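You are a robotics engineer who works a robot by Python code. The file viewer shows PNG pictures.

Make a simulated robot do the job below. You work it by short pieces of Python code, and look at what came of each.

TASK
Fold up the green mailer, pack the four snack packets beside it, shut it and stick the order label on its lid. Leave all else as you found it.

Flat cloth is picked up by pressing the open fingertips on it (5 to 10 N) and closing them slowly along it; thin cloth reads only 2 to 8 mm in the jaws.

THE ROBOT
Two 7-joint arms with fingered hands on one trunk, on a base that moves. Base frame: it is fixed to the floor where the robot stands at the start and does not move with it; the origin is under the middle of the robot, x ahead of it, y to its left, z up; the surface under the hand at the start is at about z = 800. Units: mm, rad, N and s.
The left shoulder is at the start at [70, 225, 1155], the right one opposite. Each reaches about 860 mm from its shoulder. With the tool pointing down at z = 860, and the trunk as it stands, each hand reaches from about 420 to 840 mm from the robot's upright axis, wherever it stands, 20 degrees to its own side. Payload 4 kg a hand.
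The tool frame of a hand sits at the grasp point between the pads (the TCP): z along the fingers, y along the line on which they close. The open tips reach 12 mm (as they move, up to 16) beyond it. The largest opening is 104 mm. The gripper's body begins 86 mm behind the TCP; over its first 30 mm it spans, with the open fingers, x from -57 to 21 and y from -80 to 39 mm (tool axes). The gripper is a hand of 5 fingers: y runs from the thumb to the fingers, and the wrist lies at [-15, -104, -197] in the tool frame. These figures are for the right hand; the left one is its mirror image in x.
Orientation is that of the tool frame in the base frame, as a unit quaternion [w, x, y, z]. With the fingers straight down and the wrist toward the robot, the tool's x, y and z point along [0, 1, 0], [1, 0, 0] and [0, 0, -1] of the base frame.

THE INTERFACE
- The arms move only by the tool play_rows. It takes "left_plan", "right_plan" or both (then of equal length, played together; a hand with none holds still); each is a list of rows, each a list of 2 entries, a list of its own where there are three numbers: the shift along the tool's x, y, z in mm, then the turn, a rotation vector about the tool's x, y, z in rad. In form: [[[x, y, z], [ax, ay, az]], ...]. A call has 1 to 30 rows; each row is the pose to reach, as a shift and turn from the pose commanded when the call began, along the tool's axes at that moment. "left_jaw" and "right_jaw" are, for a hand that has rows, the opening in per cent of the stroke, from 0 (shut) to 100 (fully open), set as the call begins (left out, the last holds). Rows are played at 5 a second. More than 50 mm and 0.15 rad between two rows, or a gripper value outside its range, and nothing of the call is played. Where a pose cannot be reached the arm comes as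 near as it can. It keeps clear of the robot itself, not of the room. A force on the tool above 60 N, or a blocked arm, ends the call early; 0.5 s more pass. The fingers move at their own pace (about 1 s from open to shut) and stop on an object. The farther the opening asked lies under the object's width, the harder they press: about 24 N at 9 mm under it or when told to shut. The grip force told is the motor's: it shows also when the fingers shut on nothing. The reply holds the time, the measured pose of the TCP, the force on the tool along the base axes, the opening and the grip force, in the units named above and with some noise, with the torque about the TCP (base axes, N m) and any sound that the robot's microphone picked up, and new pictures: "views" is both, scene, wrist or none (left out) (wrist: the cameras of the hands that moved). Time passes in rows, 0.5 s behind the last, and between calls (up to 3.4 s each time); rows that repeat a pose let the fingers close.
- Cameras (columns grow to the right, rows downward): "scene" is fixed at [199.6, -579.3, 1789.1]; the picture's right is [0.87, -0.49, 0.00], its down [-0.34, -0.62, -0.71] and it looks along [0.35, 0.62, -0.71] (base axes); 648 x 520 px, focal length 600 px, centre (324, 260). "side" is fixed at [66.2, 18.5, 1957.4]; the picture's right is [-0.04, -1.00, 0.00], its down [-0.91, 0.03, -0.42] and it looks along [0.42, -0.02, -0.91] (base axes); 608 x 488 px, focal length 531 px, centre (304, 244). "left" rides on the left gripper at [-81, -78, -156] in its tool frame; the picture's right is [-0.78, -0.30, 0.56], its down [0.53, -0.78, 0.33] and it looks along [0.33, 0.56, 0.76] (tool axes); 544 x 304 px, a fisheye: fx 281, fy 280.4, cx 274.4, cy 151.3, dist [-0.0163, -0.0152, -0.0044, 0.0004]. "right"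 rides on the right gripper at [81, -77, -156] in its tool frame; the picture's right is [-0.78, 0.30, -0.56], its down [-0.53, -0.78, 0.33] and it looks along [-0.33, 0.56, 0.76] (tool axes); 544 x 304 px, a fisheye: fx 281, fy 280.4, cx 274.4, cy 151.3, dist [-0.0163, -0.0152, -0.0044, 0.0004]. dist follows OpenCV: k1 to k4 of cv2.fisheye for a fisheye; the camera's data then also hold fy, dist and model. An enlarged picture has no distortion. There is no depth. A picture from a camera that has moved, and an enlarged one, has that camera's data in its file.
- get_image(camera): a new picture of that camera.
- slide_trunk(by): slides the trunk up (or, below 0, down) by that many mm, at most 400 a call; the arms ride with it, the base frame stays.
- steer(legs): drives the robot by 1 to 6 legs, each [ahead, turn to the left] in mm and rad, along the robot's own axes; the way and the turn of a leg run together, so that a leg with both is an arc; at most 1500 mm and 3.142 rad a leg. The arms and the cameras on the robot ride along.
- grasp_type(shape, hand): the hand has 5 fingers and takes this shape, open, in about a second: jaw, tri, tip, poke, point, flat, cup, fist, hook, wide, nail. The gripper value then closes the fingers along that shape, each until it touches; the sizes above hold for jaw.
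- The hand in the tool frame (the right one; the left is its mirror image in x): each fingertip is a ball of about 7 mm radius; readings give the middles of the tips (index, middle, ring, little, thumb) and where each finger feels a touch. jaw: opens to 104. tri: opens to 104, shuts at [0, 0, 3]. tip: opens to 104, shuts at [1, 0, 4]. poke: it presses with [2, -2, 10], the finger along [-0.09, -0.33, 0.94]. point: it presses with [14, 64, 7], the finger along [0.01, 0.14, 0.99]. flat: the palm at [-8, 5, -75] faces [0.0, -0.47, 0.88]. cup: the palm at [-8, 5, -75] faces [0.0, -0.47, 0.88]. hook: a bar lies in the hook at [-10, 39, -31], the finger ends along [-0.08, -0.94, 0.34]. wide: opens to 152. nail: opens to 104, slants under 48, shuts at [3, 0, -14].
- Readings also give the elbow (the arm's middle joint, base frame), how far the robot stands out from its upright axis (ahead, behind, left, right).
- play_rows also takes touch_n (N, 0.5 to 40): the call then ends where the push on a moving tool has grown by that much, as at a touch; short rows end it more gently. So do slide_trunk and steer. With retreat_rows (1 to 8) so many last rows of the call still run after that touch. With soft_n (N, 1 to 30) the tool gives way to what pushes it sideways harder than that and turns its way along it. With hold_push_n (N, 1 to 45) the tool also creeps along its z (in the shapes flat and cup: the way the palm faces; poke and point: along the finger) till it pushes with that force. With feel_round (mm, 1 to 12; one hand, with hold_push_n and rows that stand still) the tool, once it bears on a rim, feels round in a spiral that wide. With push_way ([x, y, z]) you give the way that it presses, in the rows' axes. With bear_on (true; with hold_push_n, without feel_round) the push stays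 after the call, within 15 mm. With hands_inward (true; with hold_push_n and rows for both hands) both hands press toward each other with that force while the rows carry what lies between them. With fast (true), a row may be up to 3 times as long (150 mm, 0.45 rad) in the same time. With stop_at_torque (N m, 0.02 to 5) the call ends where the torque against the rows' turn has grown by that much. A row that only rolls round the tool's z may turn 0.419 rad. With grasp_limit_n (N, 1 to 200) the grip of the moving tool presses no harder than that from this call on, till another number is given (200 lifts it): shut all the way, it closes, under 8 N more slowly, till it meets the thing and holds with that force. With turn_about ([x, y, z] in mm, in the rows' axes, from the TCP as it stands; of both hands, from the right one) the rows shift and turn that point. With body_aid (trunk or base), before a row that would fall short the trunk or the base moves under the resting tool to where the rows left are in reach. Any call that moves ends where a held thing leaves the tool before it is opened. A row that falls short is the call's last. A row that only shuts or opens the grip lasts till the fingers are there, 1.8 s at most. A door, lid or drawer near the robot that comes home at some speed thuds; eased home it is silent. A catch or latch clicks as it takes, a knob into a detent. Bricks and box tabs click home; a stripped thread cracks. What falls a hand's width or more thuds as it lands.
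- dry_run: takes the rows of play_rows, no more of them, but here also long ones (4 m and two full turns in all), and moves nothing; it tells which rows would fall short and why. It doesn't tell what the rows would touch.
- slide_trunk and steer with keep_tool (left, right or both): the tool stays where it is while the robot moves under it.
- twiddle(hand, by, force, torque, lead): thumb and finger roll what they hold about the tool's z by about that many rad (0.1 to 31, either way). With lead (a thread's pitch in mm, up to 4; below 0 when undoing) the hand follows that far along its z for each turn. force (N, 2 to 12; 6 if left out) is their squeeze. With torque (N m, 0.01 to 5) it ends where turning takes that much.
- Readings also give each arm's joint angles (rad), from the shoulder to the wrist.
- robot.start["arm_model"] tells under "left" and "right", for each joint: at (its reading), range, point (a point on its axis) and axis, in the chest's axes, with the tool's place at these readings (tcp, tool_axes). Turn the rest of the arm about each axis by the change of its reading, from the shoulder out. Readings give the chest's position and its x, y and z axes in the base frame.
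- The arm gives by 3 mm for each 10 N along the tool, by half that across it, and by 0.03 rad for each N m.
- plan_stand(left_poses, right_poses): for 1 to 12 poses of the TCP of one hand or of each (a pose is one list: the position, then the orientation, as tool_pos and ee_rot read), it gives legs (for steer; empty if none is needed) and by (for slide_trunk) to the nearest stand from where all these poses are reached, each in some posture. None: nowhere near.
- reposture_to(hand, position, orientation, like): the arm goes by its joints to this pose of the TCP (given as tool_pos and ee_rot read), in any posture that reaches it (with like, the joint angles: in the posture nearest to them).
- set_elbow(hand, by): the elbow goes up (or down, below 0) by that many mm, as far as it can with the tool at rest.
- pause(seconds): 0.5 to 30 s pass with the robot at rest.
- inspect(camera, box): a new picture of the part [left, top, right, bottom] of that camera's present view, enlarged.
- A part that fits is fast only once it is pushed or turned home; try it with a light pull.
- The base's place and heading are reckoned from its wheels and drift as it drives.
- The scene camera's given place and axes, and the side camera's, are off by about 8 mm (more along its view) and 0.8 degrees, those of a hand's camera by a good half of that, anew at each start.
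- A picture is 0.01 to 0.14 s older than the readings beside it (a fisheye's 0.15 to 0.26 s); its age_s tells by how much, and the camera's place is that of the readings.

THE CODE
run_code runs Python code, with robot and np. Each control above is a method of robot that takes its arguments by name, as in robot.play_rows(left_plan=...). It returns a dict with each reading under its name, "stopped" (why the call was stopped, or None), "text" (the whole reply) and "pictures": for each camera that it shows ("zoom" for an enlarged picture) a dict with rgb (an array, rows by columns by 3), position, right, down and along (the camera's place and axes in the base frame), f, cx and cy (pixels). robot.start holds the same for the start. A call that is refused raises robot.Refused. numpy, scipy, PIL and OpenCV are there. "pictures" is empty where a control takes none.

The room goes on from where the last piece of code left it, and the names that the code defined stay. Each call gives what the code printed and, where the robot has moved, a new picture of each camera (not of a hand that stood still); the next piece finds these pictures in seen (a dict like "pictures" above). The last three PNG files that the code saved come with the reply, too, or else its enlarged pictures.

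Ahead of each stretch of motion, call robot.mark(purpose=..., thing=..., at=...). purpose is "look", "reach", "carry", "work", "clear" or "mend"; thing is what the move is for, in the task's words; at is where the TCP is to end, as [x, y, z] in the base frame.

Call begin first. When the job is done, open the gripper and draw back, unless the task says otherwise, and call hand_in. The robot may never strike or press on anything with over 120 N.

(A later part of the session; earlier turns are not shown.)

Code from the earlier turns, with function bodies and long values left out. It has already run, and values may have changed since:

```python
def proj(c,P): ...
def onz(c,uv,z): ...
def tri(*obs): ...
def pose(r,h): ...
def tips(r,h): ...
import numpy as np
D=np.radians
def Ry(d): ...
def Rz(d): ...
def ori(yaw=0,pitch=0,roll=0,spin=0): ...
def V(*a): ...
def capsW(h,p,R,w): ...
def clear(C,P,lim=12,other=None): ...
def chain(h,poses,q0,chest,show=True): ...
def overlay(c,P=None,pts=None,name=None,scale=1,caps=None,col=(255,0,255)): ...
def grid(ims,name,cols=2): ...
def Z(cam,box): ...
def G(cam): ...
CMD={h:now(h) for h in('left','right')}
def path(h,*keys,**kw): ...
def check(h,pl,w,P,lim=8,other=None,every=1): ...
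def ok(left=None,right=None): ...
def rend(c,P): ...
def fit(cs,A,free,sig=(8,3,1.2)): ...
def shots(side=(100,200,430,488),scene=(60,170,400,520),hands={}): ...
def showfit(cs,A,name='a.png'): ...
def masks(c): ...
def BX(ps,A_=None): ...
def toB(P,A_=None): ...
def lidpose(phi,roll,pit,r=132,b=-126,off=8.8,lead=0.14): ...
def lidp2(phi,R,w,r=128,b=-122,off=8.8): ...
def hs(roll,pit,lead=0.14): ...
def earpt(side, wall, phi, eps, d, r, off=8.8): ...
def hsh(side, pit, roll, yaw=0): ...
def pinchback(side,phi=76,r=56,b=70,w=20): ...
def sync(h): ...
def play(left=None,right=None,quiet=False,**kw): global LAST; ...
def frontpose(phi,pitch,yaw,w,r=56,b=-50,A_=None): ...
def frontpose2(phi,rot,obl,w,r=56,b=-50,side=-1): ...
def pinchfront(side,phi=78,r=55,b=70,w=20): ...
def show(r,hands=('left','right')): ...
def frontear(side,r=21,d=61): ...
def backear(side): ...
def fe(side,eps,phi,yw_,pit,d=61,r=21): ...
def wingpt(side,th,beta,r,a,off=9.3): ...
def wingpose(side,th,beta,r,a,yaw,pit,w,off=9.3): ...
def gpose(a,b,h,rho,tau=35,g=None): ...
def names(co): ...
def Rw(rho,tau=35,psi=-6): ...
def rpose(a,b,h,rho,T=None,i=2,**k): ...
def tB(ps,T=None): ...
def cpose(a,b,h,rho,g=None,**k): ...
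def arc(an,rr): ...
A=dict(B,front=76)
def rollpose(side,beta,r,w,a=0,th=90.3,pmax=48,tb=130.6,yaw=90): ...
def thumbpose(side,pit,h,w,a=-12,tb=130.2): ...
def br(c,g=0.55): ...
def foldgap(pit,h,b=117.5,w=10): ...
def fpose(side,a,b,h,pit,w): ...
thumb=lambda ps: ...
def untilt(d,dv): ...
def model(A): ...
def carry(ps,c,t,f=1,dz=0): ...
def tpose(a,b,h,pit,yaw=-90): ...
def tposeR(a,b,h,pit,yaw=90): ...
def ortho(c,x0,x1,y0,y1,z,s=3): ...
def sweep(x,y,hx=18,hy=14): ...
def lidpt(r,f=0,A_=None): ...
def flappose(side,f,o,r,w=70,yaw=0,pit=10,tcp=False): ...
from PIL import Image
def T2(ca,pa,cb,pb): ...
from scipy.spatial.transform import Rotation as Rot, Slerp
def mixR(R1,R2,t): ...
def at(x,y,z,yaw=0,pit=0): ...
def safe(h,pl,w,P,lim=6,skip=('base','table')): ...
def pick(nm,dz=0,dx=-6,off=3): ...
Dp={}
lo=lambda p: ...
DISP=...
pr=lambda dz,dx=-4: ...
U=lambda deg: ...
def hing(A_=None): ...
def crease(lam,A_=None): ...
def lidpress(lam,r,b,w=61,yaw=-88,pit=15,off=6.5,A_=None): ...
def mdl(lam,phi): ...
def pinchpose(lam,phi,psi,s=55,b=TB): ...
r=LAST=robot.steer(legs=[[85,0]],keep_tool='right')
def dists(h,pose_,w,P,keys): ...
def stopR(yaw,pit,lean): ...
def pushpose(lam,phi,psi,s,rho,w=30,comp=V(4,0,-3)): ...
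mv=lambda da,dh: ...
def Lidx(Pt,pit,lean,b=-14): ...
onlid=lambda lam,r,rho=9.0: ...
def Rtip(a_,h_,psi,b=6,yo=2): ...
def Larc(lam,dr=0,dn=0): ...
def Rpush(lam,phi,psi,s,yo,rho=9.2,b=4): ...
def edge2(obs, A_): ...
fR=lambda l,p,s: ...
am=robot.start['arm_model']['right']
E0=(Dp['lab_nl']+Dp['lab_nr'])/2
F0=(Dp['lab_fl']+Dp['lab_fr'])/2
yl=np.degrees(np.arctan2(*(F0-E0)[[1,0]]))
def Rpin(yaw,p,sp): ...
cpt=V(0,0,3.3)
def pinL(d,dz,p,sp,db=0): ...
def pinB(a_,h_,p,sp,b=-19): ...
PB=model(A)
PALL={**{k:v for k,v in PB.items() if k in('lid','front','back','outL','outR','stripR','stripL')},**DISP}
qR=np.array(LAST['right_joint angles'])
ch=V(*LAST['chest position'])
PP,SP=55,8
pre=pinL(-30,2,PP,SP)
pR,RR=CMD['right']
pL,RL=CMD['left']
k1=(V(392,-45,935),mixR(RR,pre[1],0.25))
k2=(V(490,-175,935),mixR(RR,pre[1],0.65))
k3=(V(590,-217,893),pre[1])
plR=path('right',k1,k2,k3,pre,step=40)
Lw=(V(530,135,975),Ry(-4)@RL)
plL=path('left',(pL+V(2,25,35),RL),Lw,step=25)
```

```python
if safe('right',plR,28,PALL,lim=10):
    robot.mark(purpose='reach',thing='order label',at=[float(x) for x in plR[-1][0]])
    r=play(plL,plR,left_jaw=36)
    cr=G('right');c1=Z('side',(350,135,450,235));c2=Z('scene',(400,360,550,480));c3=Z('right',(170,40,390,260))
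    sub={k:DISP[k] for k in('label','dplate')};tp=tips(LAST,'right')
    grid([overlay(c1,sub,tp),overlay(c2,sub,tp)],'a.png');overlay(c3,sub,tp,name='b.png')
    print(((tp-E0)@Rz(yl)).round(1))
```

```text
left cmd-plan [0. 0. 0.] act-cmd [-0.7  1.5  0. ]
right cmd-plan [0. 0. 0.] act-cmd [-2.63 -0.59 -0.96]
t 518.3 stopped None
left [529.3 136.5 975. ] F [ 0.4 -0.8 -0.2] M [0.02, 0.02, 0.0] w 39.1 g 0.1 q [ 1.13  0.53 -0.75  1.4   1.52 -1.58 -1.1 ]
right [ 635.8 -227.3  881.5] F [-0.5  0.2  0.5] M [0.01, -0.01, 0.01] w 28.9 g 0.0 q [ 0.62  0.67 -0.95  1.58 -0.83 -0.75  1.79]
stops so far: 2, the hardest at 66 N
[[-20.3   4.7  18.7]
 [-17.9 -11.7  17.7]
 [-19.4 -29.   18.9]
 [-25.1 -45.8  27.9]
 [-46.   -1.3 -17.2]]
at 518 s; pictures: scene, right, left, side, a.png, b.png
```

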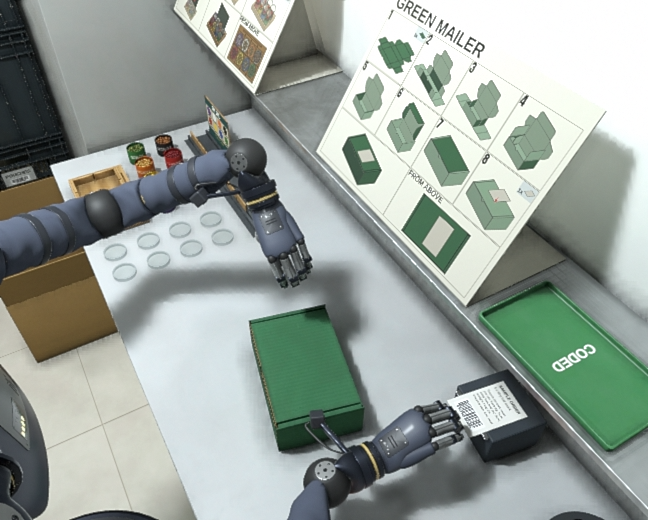

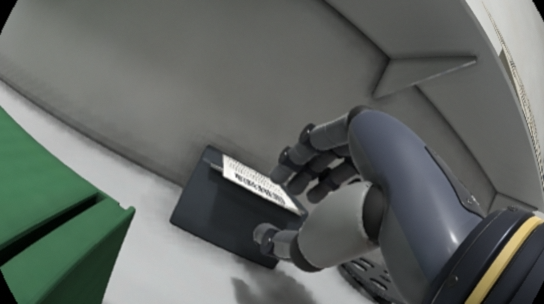

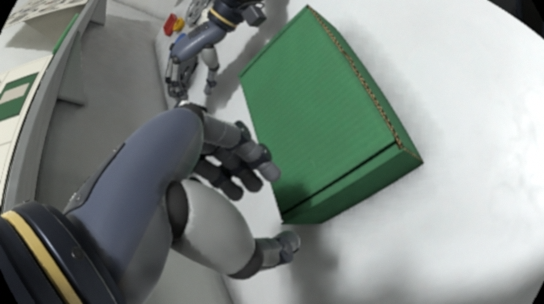

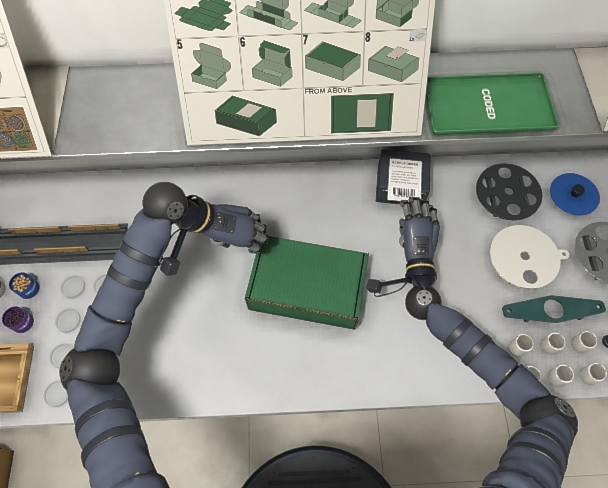

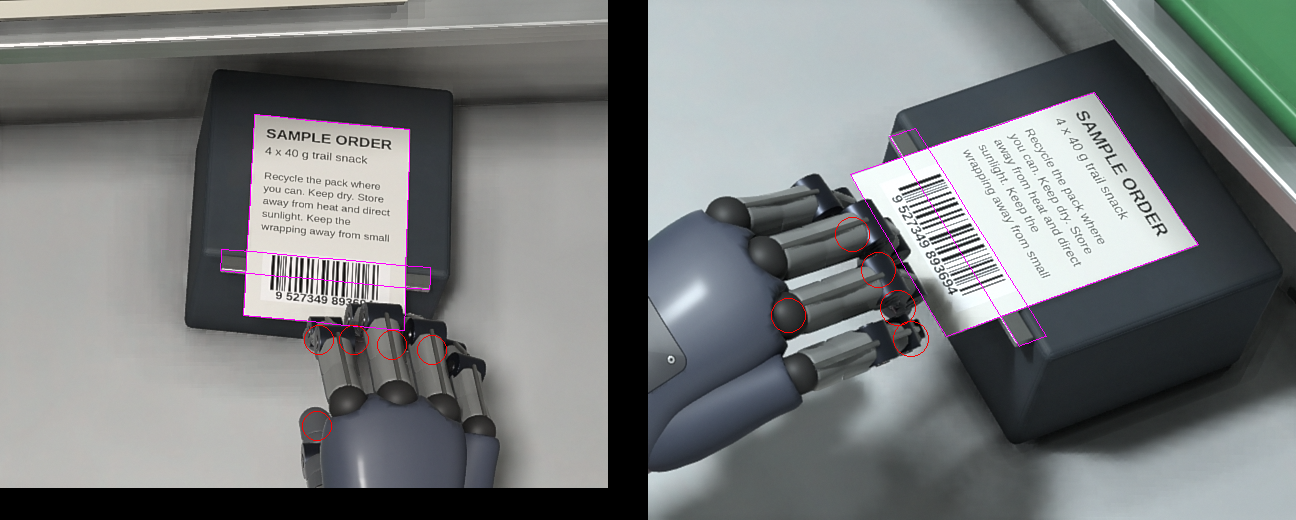

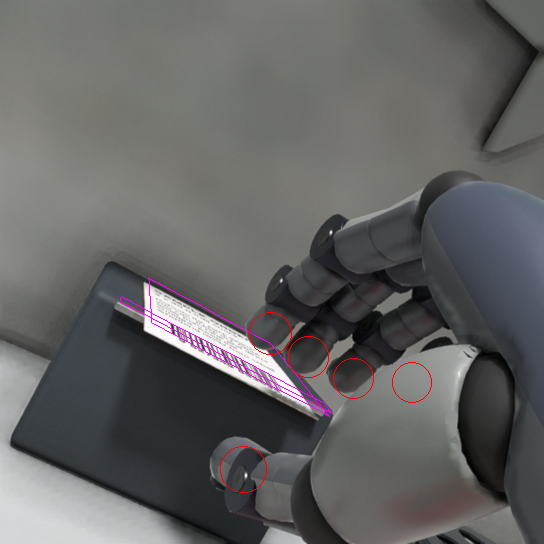

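```python
c4=Z('right',(195,135,315,255));Image.fromarray(c4['rgb']).save('b.png')
print(tri((c1,(244.5,314.5)),(c3,(145,332))),tri((c2,(851-648,174)),(c3,(145,332))),tri((c1,(244.5,314.5)),(c2,(851-648,174))))
print(tri((c1,(255,114)),(c3,(143,281))),tri((c1,(255,114)),(c2,(1094-648,93))))
print(c3['position'],c3['f'])
```

```text
(array([ 679.7 , -194.71,  873.86]), array([0.53, 0.53])) (array([ 678.47, -192.96,  874.67]), array([0.97, 0.97])) (array([ 676.43, -194.08,  879.59]), array([0.07, 0.07]))
(array([ 792.25, -211.15,  875.24]), array([1.1, 1.1])) (array([ 789.49, -211.56,  878.26]), array([0.46, 0.46]))
[ 470.29 -136.67  916.53] 611.3
at 518 s; pictures: b.png
```

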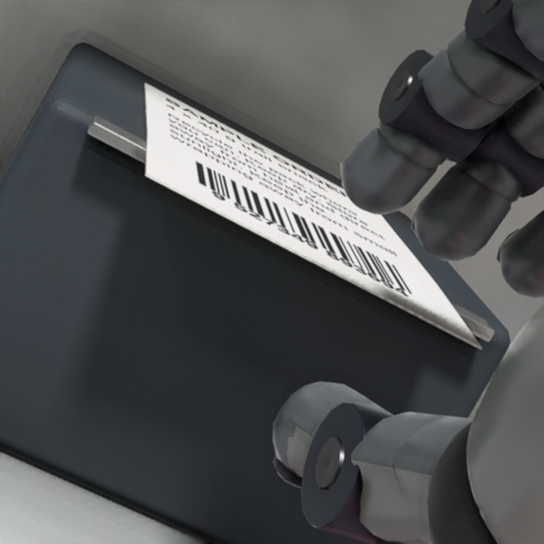

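```python
tgt=pinL(16.5,0.5,PP,SP,db=1)
p0=CMD['right'][0]
plR=[(p0+(tgt[0]-p0)*t,tgt[1]) for t in (0.35,0.7,0.92,1)]
if ok(None,plR):
    robot.mark(purpose='reach',thing='order label',at=[float(x) for x in tgt[0]])
    r=play(None,plR)
    print(((tips(LAST,'right')-E0)@Rz(yl)).round(1))
    if not r['stopped'] and np.linalg.norm(r['right_contact_force'])<2.5:
        r=play(None,[tgt]*3,right_jaw=0,grasp_limit_n=12)
        print(((tips(LAST,'right')-E0)@Rz(yl)).round(1))
    c1=Z('side',(350,135,450,235));c2=Z('scene',(400,360,550,480));c3=Z('right',(190,90,360,260))
    sub={k:DISP[k] for k in('label',)}
    grid([overlay(c1,sub),overlay(c2,sub)],'a.png');Image.fromarray(c3['rgb']).save('b.png')
```

```text
4 rows: in reach
right cmd-plan [0. 0. 0.] act-cmd [-1.13 -2.3  -2.16]
t 519.3 stopped None
left [529.2 136.4 974.9] F [-0.1  0.5  0. ] M [0.01, 0.0, -0.02] w 39.1 g 0.0 q [ 1.13  0.53 -0.75  1.4   1.52 -1.58 -1.1 ]
right [ 683.4 -235.2  878.8] F [0.6 0.7 0.4] M [0.02, 0.01, 0.02] w 28.9 g 0.1 q [ 0.71  0.59 -0.96  1.36 -0.87 -0.65  1.86]
stops so far: 2, the hardest at 66 N
[[ 27.9   4.2  16. ]
 [ 30.3 -12.2  15. ]
 [ 28.8 -29.5  16.2]
 [ 23.1 -46.3  25.1]
 [  2.2  -1.7 -19.9]]
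right cmd-plan [0. 0. 0.] act-cmd [-1.93 -0.9   2.04]
t 521.4 stopped None
left [528.  137.9 975.4] F [-0.4 -0.2  0.3] M [0.03, 0.0, -0.02] w 39.1 g 0.1 q [ 1.13  0.53 -0.75  1.4   1.52 -1.58 -1.1 ]
right [ 682.6 -233.8  883. ] F [ 1.  -0.4  4.4] M [-0.17, -0.08, 0.02] w 0.5 g 12.1 q [ 0.71  0.59 -0.96  1.37 -0.87 -0.65  1.86]
left_mean force: [-0.12, 0.03, 0.01] | right_mean force: [0.1, 0.18, 1.39] | right_touch: [[5.3, 1.0, 4.9], [-13.0, 3.1, 8.9], [-26.9, 0.5, 2.9], -, [0.5, -3.3, -1.7]] | stops so far: 2, the hardest at 66 N
[[ 16.6   5.    7.2]
 [ 20.9 -11.3   7.8]
 [ 18.7 -27.4   6.5]
 [  8.4 -45.2  10.6]
 [ 10.   -0.4  -1.5]]
at 521 s; pictures: scene, right, side, a.png, b.png
```

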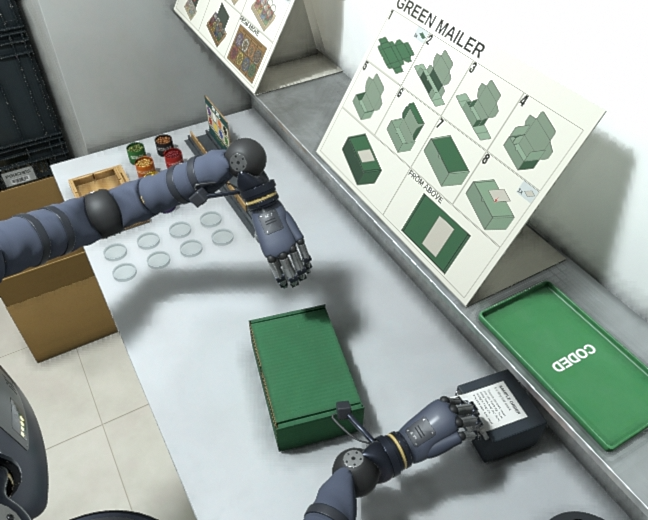

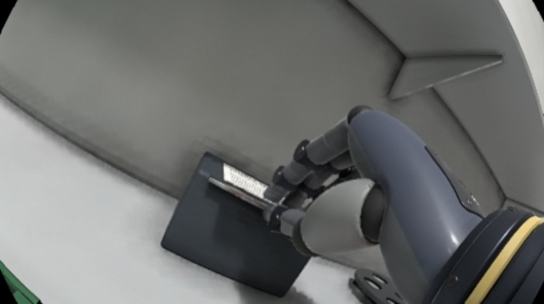

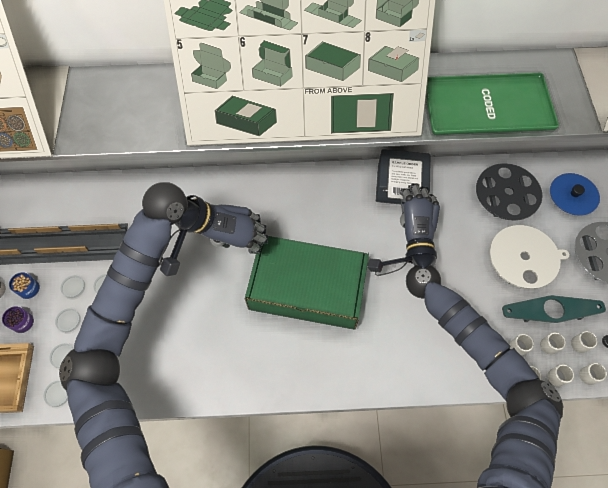

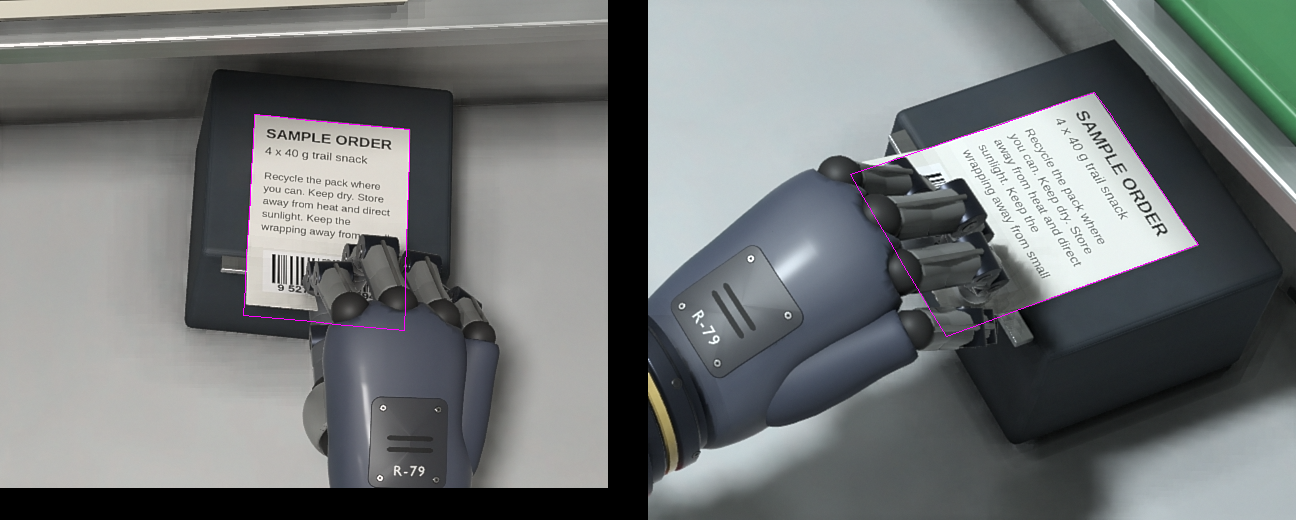

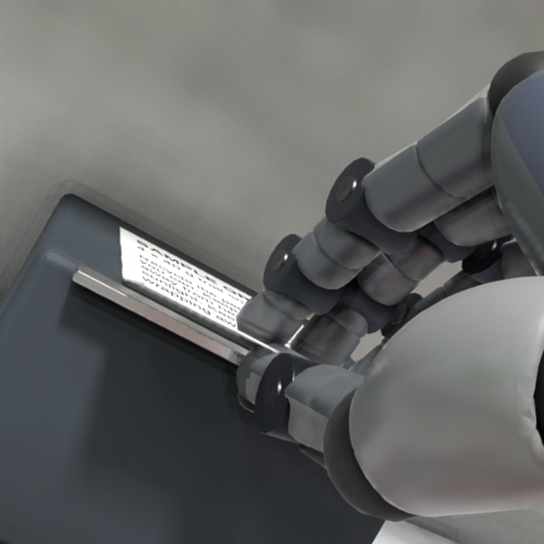

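```python
p0,RR=CMD['right'];Rl=Rz(yl)
th=D(40)
offs=[V(L*(1-np.cos(th))-2.0,0,L*np.sin(th)-3) for L in (22,38,54,70,86,101)]
offs+=[offs[-1]+V(-1,0,12),offs[-1]+V(-5,0,26)]
plR=[(p0+Rl@o,RR) for o in offs]
print([o.round() for o in offs])
if ok(None,plR):
    robot.mark(purpose='work',thing='order label',at=[float(x) for x in plR[-1][0]])
    r=play(None,plR,touch_n=7)
    c1=Z('side',(350,110,470,230));c2=Z('scene',(400,320,570,480));c3=Z('right',(130,70,360,300));c4=G('left')
    grid([overlay(c1),overlay(c2)],'a.png');Image.fromarray(c3['rgb']).save('b.png')
```

```text
[array([ 3.,  0., 11.]), array([ 7.,  0., 21.]), array([11.,  0., 32.]), array([14.,  0., 42.]), array([18.,  0., 52.]), array([22.,  0., 62.]), array([21.,  0., 74.]), array([17.,  0., 88.])]
8 rows: in reach
right cmd-plan [0. 0. 0.] act-cmd [-0.46  0.57  0.02]
t 525.6 stopped None
left [529.1 136.2 974.7] F [-0.2  0.1 -0.5] M [0.0, 0.02, -0.01] w 39.1 g 0.1 q [ 1.13  0.53 -0.75  1.4   1.52 -1.58 -1.1 ]
right [ 700.5 -234.9  968.9] F [-0.1  0.6  0.1] M [0.02, 0.01, 0.03] w 0.1 g 12.0 q [ 0.87  0.65 -0.97  1.47 -0.56 -0.68  1.62]
right_touch: [[5.6, 0.7, 2.6], [-11.2, -0.9, 2.0], -, -, [0.0, 0.2, 2.9]] | stops so far: 2, the hardest at 66 N
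at 526 s; pictures: scene, right, side, a.png, b.png
```

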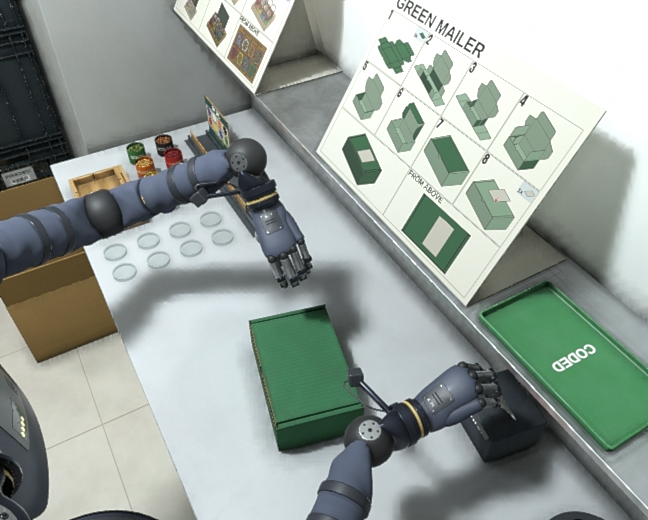

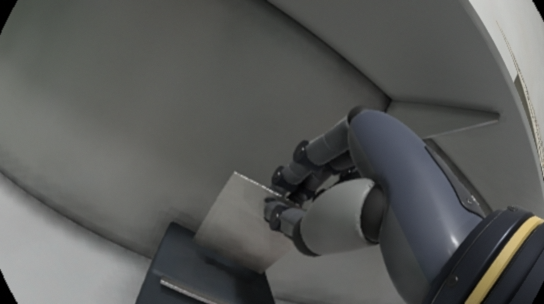

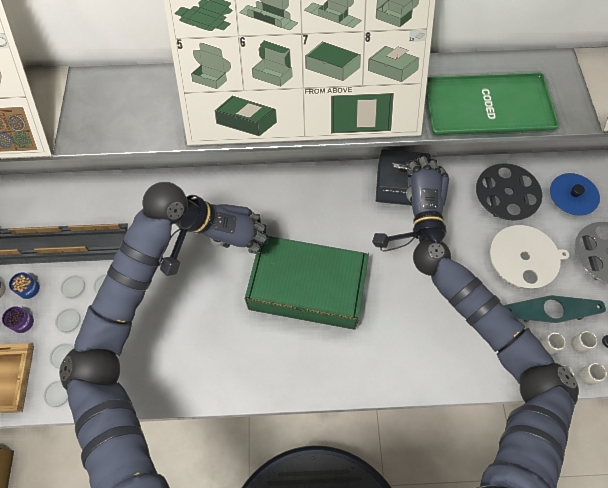

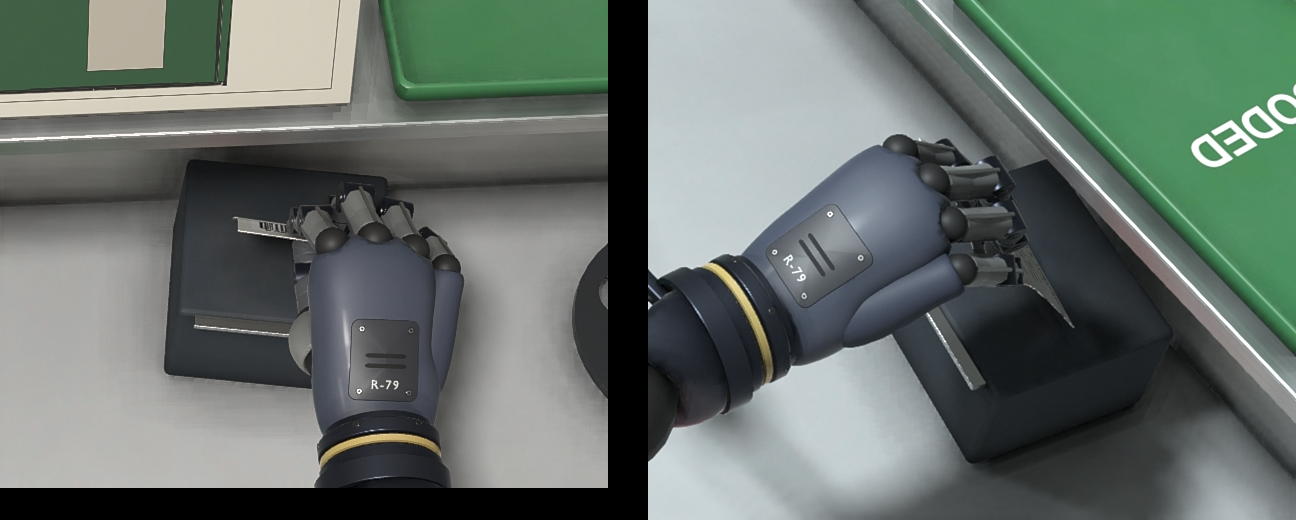

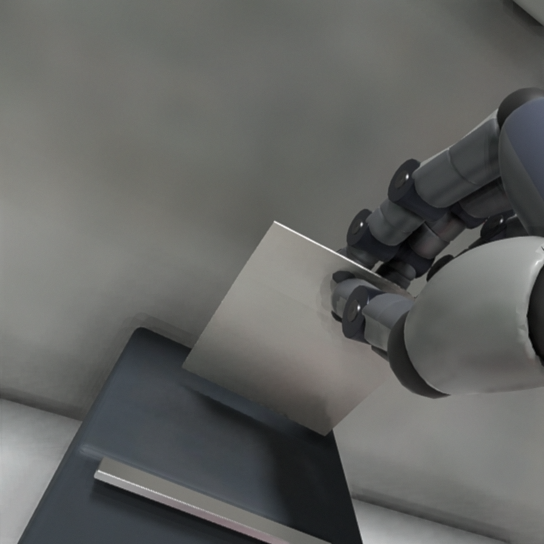

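```python
pc,Rc=pose(LAST,'right');C=pc+Rc@cpt
fr=tri((c2,(1074-648,327)),(c3,(325,435)));nl=tri((c1,(237,232)),(c3,(275,222)));nl2=tri((c1,(234,217)),(c3,(275,222)));fl=tri((c1,(234,217)),(c3,(183,367)))
for n,x in [('fr',fr),('nl',nl),('nl2',nl2),('fl',fl)]: print(n,x,((x[0]-C)@Rz(yl)).round(1))
u=proj(c4,C);print(u)
c5=Z('left',(130,0,230,100));Image.fromarray(c5['rgb']).save('b.png')
```

```text
fr (array([ 750.77, -285.45,  887.29]), array([0.45, 0.45])) [ 54.8 -42.6 -79.7]
nl (array([ 702.34, -196.58,  974.85]), array([0.67, 0.67])) [-6.8 37.7  7.8]
nl2 (array([ 712.47, -197.96,  973.27]), array([2.31, 2.31])) [ 3.4 37.9  6.2]
fl (array([ 770.64, -214.79,  885.81]), array([0.36, 0.36])) [ 63.5  30.2 -81.2]
[141.4  105.94]
at 526 s; pictures: b.png
```

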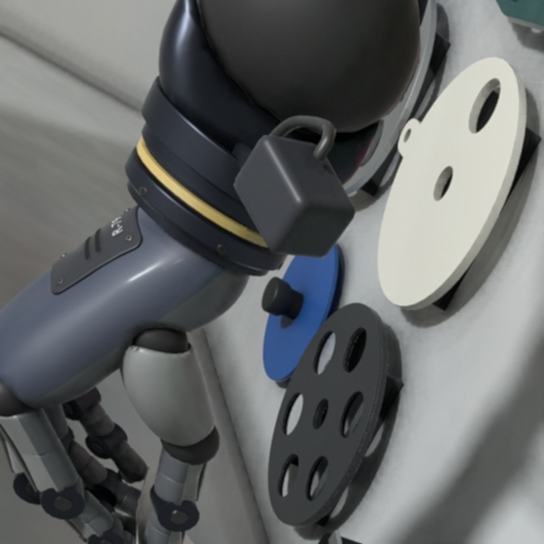

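```python
def pinB2(a_,b_,h_,p,dy):
    R=Rpin(dy,p,SP);return BX((V(a_,b_,h_)-R@cpt,R))
p0,RR=CMD['right']
ov=pinB2(-8,-19,178,60,5)
k1=(V(665,-205,990),mixR(RR,ov[1],0.2));k2=(V(560,-90,992),mixR(RR,ov[1],0.7))
plR=path('right',k1,k2,ov,step=32)
Lc=capsW('left',*CMD['left'],39)
check('right',plR,0,{k:v for k,v in PALL.items() if k!='label'},lim=25,other=Lc)
for p,R in plR: print(p.round())
if ok(None,plR):
    robot.mark(purpose='carry',thing='order label',at=[float(x) for x in plR[-1][0]])
    r=play(None,plR)
    c1=Z('side',(240,210,390,340));c2=Z('scene',(230,270,390,430));c3=Z('right',(130,70,360,300));c4=Z('left',(200,0,440,200))
    grid([overlay(c1),overlay(c2)],'a.png');grid([overlay(c3),overlay(c4)],'b.png')
```

```text
[ 688. -225.  979.]
[ 672. -212.  988.]
[ 654. -194.  990.]
[ 632. -170.  991.]
[ 607. -142.  992.]
[ 582. -113.  992.]
[556. -86. 992.]
[532. -64. 990.]
[512. -45. 987.]
[496. -31. 984.]
[481. -19. 981.]
11 rows: in reach
right cmd-plan [0. 0. 0.] act-cmd [-1.11  1.87 -1.43]
t 528.5 stopped None
left [529.2 136.1 974.6] F [ 0.  -0.1  0.3] M [0.03, 0.0, -0.01] w 39.1 g 0.1 q [ 1.13  0.53 -0.75  1.4   1.52 -1.58 -1.1 ]
right [480.2 -16.7 979.9] F [ 0.7  1.4 -0.4] M [-0.05, -0.02, -0.01] w 0.1 g 12.2 q [ 0.65  0.35 -1.24  2.06 -0.9  -1.43  1.35]
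right_touch: [[6.4, 0.5, 2.9], [-11.3, -0.7, 2.1], -, -, [0.1, -0.9, 2.6]] | stops so far: 2, the hardest at 66 N
at 528 s; pictures: scene, right, side, a.png, b.png
```

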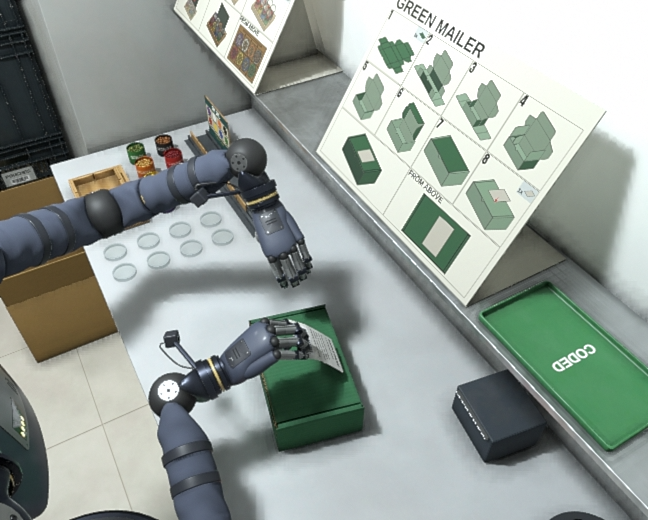

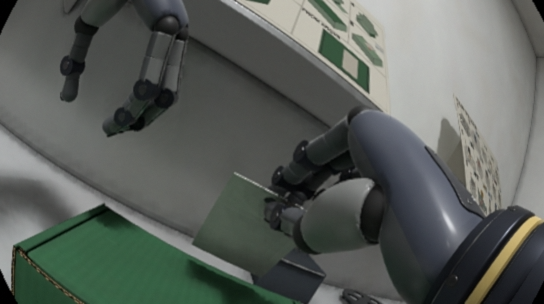

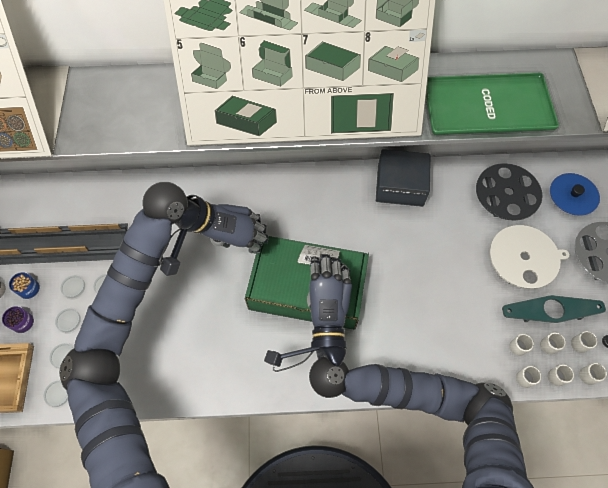

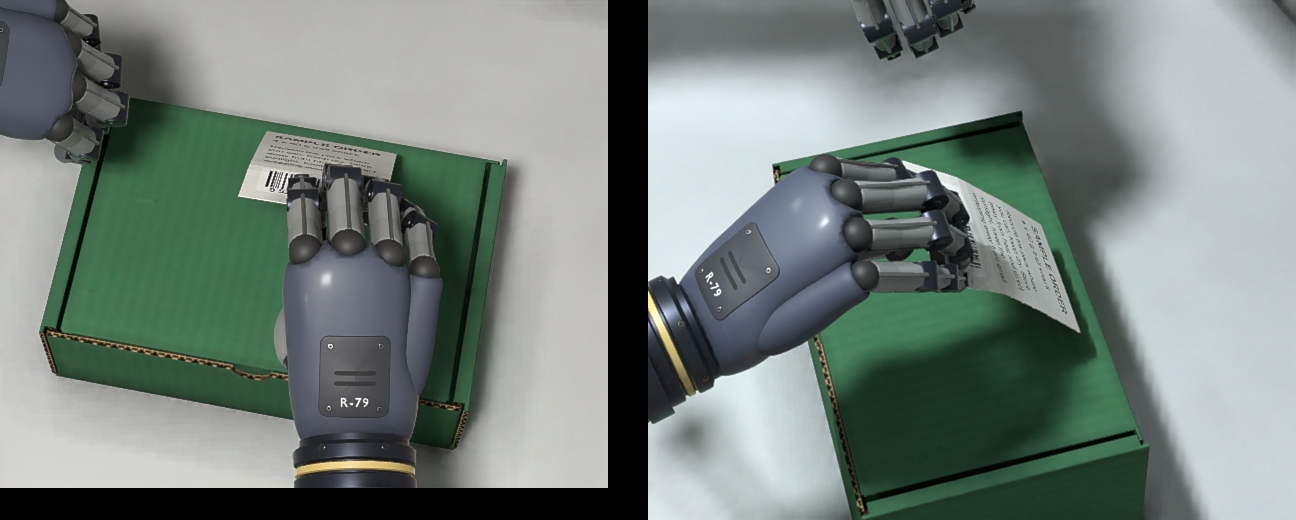

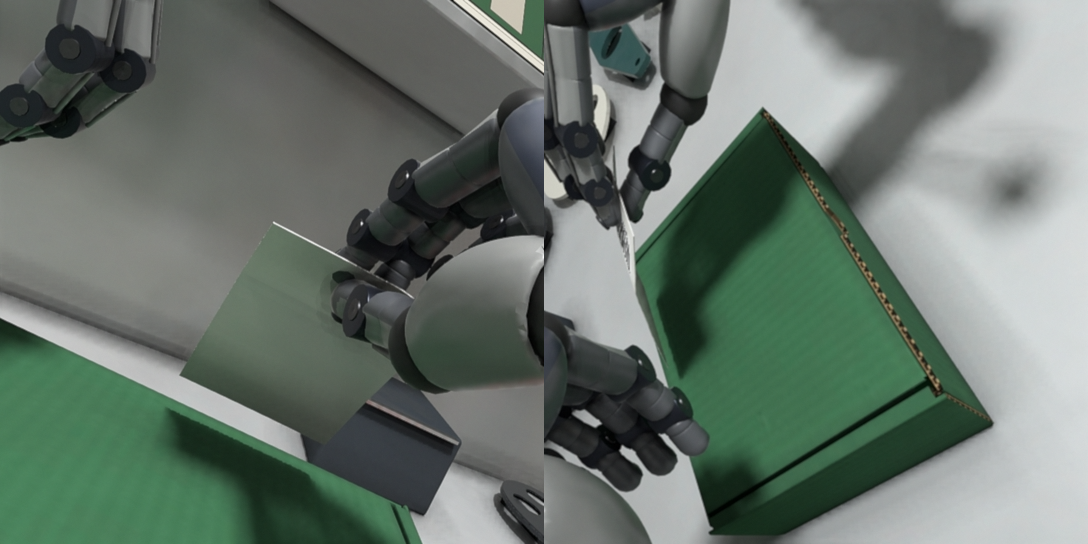

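```python
pc,Rc=pose(LAST,'right');C=pc+Rc@cpt
print('pinch',toB(C).round(1))
for n,o in [('fl',[(c1,(268,131)),(c2,(388,222)),(c3,(181,374))]),('fr',[(c1,(396,153)),(c2,(432,333)),(c3,(322,445))]),('nl',[(c1,(238,196)),(c3,(273,222))])]:
    x=tri(*o);print(n,toB(x[0]).round(1),x[1].round(1),toB(tri(*o[:2])[0]).round(1))
# box corners (top of the side walls / lid edges)
for n,o in [('back right',[(c1,(507,160)),(c2,(501,445))]),('front right',[(c1,(468,407)),(c2,(218,517))]),('front left',[(c1,(41,332)),(c2,(125,166))])]:
    x=tri(*o);print(n,toB(x[0]).round(1),x[1].round(1))
for px in [(134,98),(300,126),(490,160),(64,331),(447,398)]: print(px,toB(onz(c1,px,801.7+79)).round(1))
```

```text
pinch [ -9.5 -17.4 176.6]
fl [ 56.1  18.6 102.5] [2.3 2.2 1.8] [ 54.4  16.5 109. ]
fr [ 58.5 -56.7  99.6] [1.5 1.2 0.8] [ 57.4 -57.8 103.4]
nl [-19.6  18.6 185.6] [0.4 0.4] [-19.6  18.6 185.6]
back right [  75.8 -121.7   82.3] [0.1 0.1]
front right [ -77.  -121.8   82. ] [0.1 0.1]
front left [-78.8 121.4  78.5] [0.4 0.4]
(134, 98) [ 74.9 102.   79. ]
(300, 126) [75.6  1.4 79. ]
(490, 160) [  75.2 -112.1   79. ]
(64, 331) [-75.5 108.8  79. ]
(447, 398) [ -73.  -109.6   79. ]
at 528 s; pictures: none, as the robot has not moved
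```

```python
TL=np.array(LAST['left_fingertips']);print(TL)
def Lpress(a_,b_,h_,lean=4.5,pit=0.5,T=None):
    T=TL if T is None else T
    R=stopR(-90,pit,lean);m=(T[0]+T[1])/4+T[4]/2
    return BX((V(a_,b_,h_)-R@m,R))
for pit in(-1,0,1):
    ps=Lpress(36,-19,87,4.5,pit);print(pit,toB(TL@ps[1].T+ps[0]).round(1).tolist())
qL=np.array(LAST['left_joint angles']);ch=V(*LAST['chest position'])
chain('left',[('hover',Lpress(36,-19,115)),('press',Lpress(36,-19,87)),('far',Lpress(45,-19,87)),('near',Lpress(-45,-19,87))],qL,ch)
pC,RC=CMD['right'];Rb=Rz(A['yaw']);Cb=toB(C)
arc=[(-10,166),(-10.5,155),(-16,146),(-24,137),(-31.5,125),(-36.5,113),(-39,106),(-40,103)]
plR=[(pC+Rb@V(a_-Cb[0],-0.8,h_-Cb[2]),RC) for a_,h_ in arc]
hov=Lpress(36,-19,118,4.5,-0.5)
plL=path('left',(BX((V(30,70,160),np.eye(3)))[0],mixR(CMD['left'][1],hov[1],0.5)),hov,n=8)
print(len(plL),[toB(p).round().tolist() for p,R in plL])
for i in range(8):
    o=clear(capsW('right',*plR[i],0),{k:PALL[k] for k in('lid','front')},12);o2=clear(capsW('left',*plL[min(i,len(plL)-1)],39),{},30,capsW('right',*plR[i],0))
    print(i,o,o2)
ok(plL,plR)
```

```text
[[ -6.1  25.3   3.9]
 [ 11.   25.9   3.1]
 [ 26.6  25.3   0.1]
 [ 42.5  28.5 -12.1]
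 [  0.7 -27.1   3.5]]
-1 [[28.4, -45.0, 85.5], [45.4, -45.7, 87.7], [60.7, -45.1, 91.9], [75.6, -48.5, 105.3], [35.1, 7.3, 87.4]]
0 [[28.4, -45.1, 86.0], [45.4, -45.6, 88.1], [60.7, -45.1, 92.4], [75.6, -48.2, 105.8], [35.1, 7.3, 86.9]]
1 [[28.3, -45.1, 86.5], [45.3, -45.6, 88.6], [60.6, -45.0, 92.8], [75.5, -48.0, 106.3], [35.2, 7.3, 86.5]]
hover      err    0 0.00 margin j2 0.62 q [ 1.29  0.22 -1.16  1.09  1.69 -1.33 -1.07] elb [ 318.  277. 1074.] wr [ 549.   74. 1117.]
press      err    0 0.00 margin j2 0.62 q [ 1.24  0.21 -1.16  1.07  1.66 -1.31 -1.1 ] elb [ 314.  275. 1058.] wr [ 549.   74. 1089.]
far        err    0 0.00 margin j2 0.59 q [ 1.25  0.18 -1.15  1.01  1.66 -1.32 -1.14] elb [ 316.  265. 1061.] wr [ 558.   72. 1089.]
near       err    0 0.00 margin j6 0.77 q [ 1.18  0.43 -1.2   1.53  1.63 -1.23 -0.86] elb [ 290.  342. 1044.] wr [ 470.   93. 1089.]
8 [[9.0, 127.0, 172.0], [17.0, 110.0, 169.0], [25.0, 87.0, 164.0], [32.0, 61.0, 157.0], [36.0, 34.0, 148.0], [37.0, 12.0, 138.0], [36.0, -6.0, 129.0], [34.0, -20.0, 121.0]]
0 [] []
1 [] []
2 [] []
3 [] []
4 [] []
5 [] []
6 [] []
7 ['front:t2 11'] []
8 rows: in reach
at 528 s; pictures: scene, side
```

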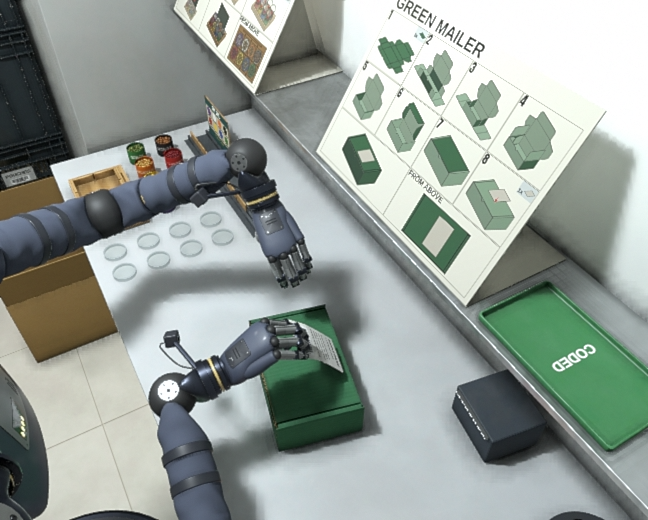

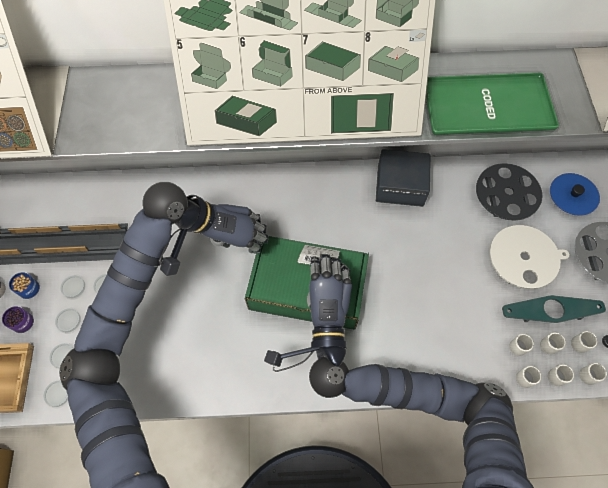

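```python
hov=Lpress(36,-19,116,-1.3,0)
plL=path('left',(BX((V(30,70,160),np.eye(3)))[0],mixR(CMD['left'][1],hov[1],0.5)),hov,n=8)
if ok(plL,plR):
    robot.mark(purpose='carry',thing='order label',at=[float(x) for x in plR[-1][0]])
    r=play(plL,plR)
    c1=Z('side',(240,210,390,340));c2=Z('scene',(230,290,390,440));c3=Z('right',(130,70,360,300));c4=Z('left',(180,60,420,300))
    LT={'t':np.array([BX((V(a_,b_,80),np.eye(3)))[0] for a_,b_ in[(56.5,19),(56.5,-57),(-57.5,-57),(-57.5,19)]])}
    grid([overlay(c1,LT),overlay(c2,LT)],'a.png');grid([overlay(c3,LT),overlay(c4,LT)],'b.png')
    pc,Rc=pose(LAST,'right');print(toB(pc+Rc@cpt).round(1),toB(tips(LAST,'left')).round(1),toB(tips(LAST,'right')).round(1))
```

```text
8 rows: in reach
left cmd-plan [0. 0. 0.] act-cmd [ 1.44  1.56 -0.93]
right cmd-plan [0. 0. 0.] act-cmd [-0.15  0.91 -1.06]
t 530.6 stopped None
left [526.8 -27.5 920.3] F [ 0.7 -0.2  0.7] M [-0.01, 0.0, 0.0] w 39.1 g 0.1 q [ 1.21  0.08 -0.88  0.93  1.47 -1.57 -1.1 ]
right [451.3 -11.4 906.7] F [ 0.9 -1.4 -0.1] M [0.01, -0.01, -0.05] w 0.1 g 12.1 q [ 0.53  0.36 -1.34  1.96 -1.08 -1.42  1.52]
right_touch: [[6.5, -0.4, 2.7], [-12.4, -0.4, 3.1], -, -, [-0.8, -0.9, 2.8]] | stops so far: 2, the hardest at 66 N
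[-38.8 -19.  103.4] [[ 29.3 -43.2 114.9]
 [ 46.4 -43.8 115.3]
 [ 62.  -43.3 117.9]
 [ 78.2 -46.6 129.8]
 [ 36.3   9.2 115.1]] [[-38.4 -11.7 107.6]
 [-34.9 -31.  106.3]
 [-35.3 -47.  106.4]
 [-41.2 -63.6 110.1]
 [-43.2 -18.9  98.7]]
at 531 s; pictures: scene, right, left, side, a.png, b.png
```

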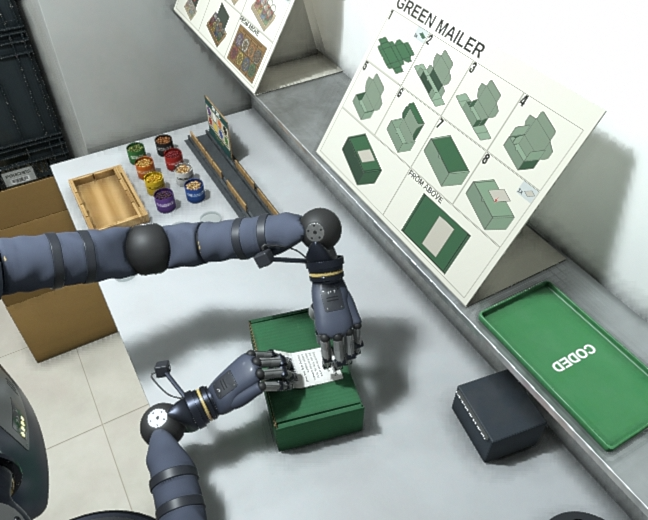

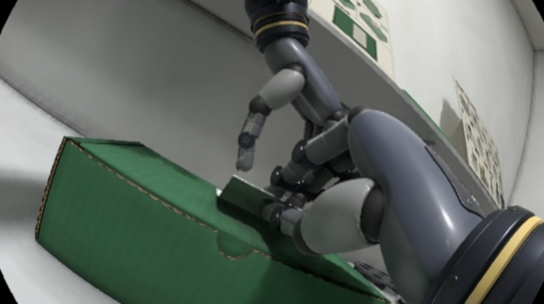

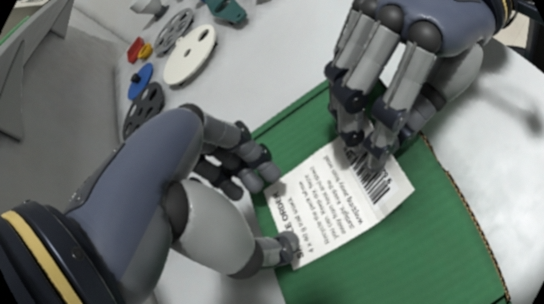

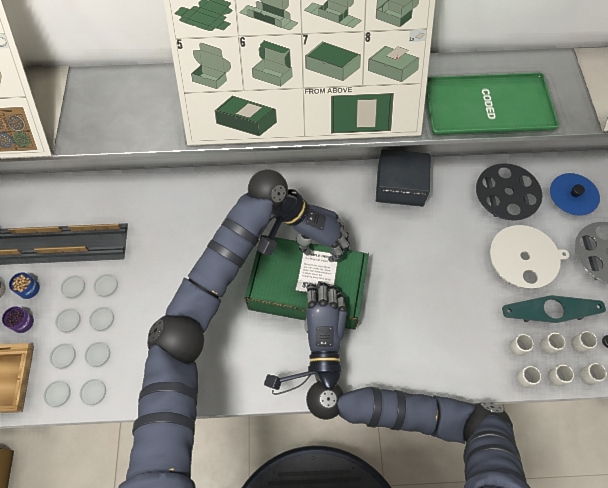

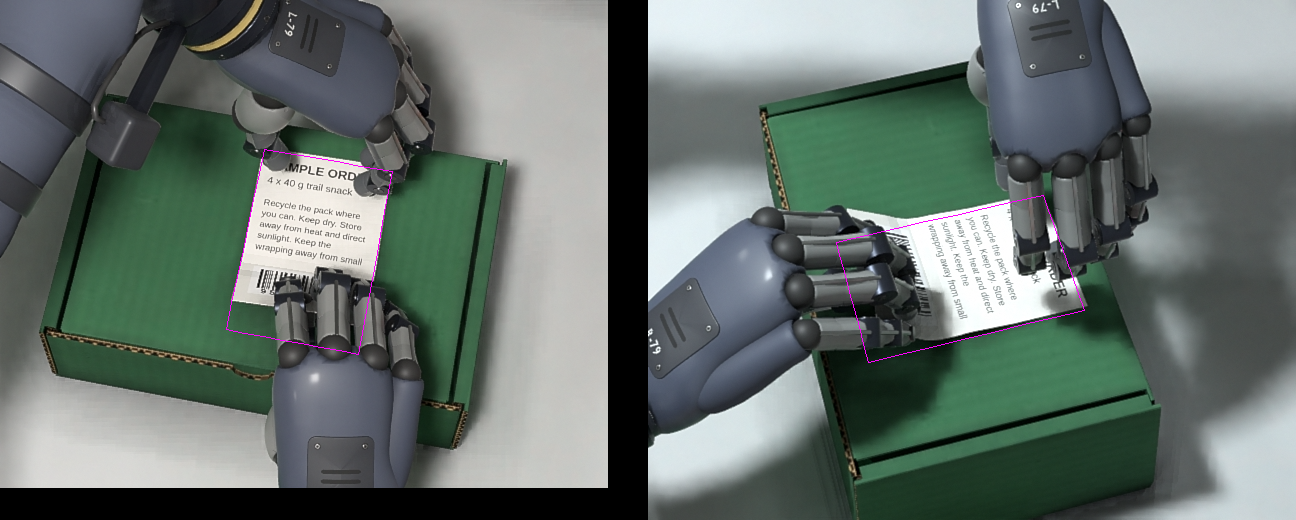

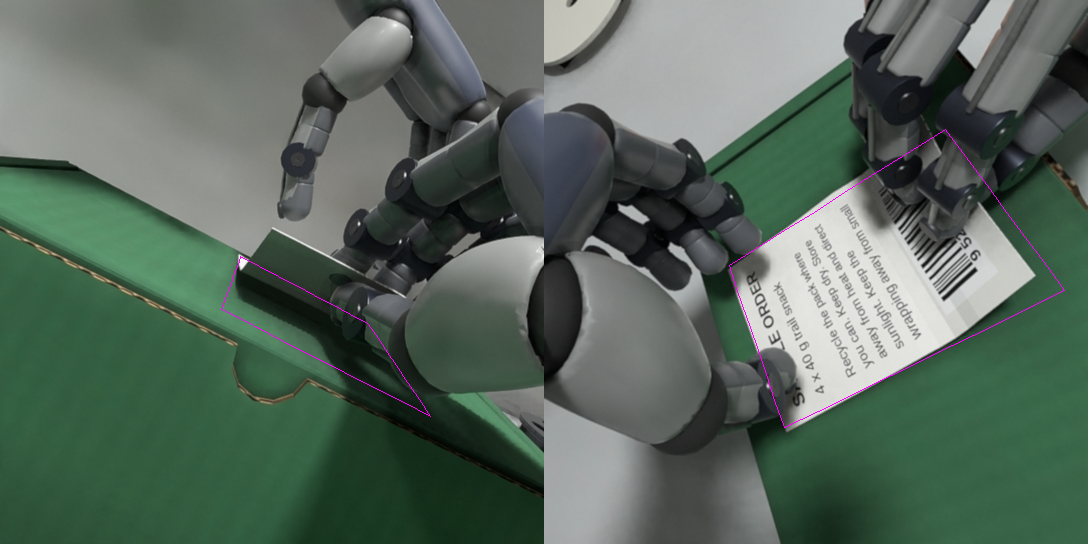

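```python
plL=[Lpress(37,-20.5,h_,-1.3,0) for h_ in (106,98,92,89,87,85,83,81)]
if ok(plL,None):
    robot.mark(purpose='work',thing='order label',at=[float(x) for x in plL[5][0]])
    r=play(plL,None,touch_n=6)
    print(toB(tips(LAST,'left')).round(1))
    c1=Z('side',(240,210,390,340));c2=Z('scene',(230,290,390,440));c3=Z('right',(130,70,360,300));c4=Z('left',(180,60,420,300))
    grid([overlay(c1,LT),overlay(c2,LT)],'a.png');grid([overlay(c3),overlay(c4)],'b.png')
```

```text
8 rows: in reach
left cmd-plan [0.51 0.05 5.67] act-cmd [0.5 0.8 1.1]
t 533.3 stopped stopped in row 8 (left hand): the force on the tool changed by as much as was asked; the commanded pose now lies on the row's line, as far along as the tool got
left [527.  -29.9 893. ] F [0.5 1.3 0.6] M [-0.03, 0.0, 0.0] w 33.2 g 4.5 q [ 1.17  0.07 -0.89  0.91  1.45 -1.53 -1.13]
right [451.  -11.3 907.2] F [ 0.7 -0.5  0.7] M [0.01, 0.01, -0.01] w 0.1 g 12.1 q [ 0.53  0.36 -1.34  1.96 -1.08 -1.42  1.52]
left_touch: [-, [14.8, 22.0, 10.8], -, -, -] | right_touch: [[6.8, 0.4, 2.7], [-11.9, -1.1, 3.9], -, -, [-1.1, -0.8, 3.1]] | stops so far: 2, the hardest at 66 N
[[ 30.1 -41.9  87.4]
 [ 47.5 -43.8  87.9]
 [ 62.8 -45.6  90.7]
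 [ 78.9 -48.8 102.6]
 [ 35.2  -0.4  89.8]]
at 533 s; pictures: scene, left, side, a.png, b.png
```

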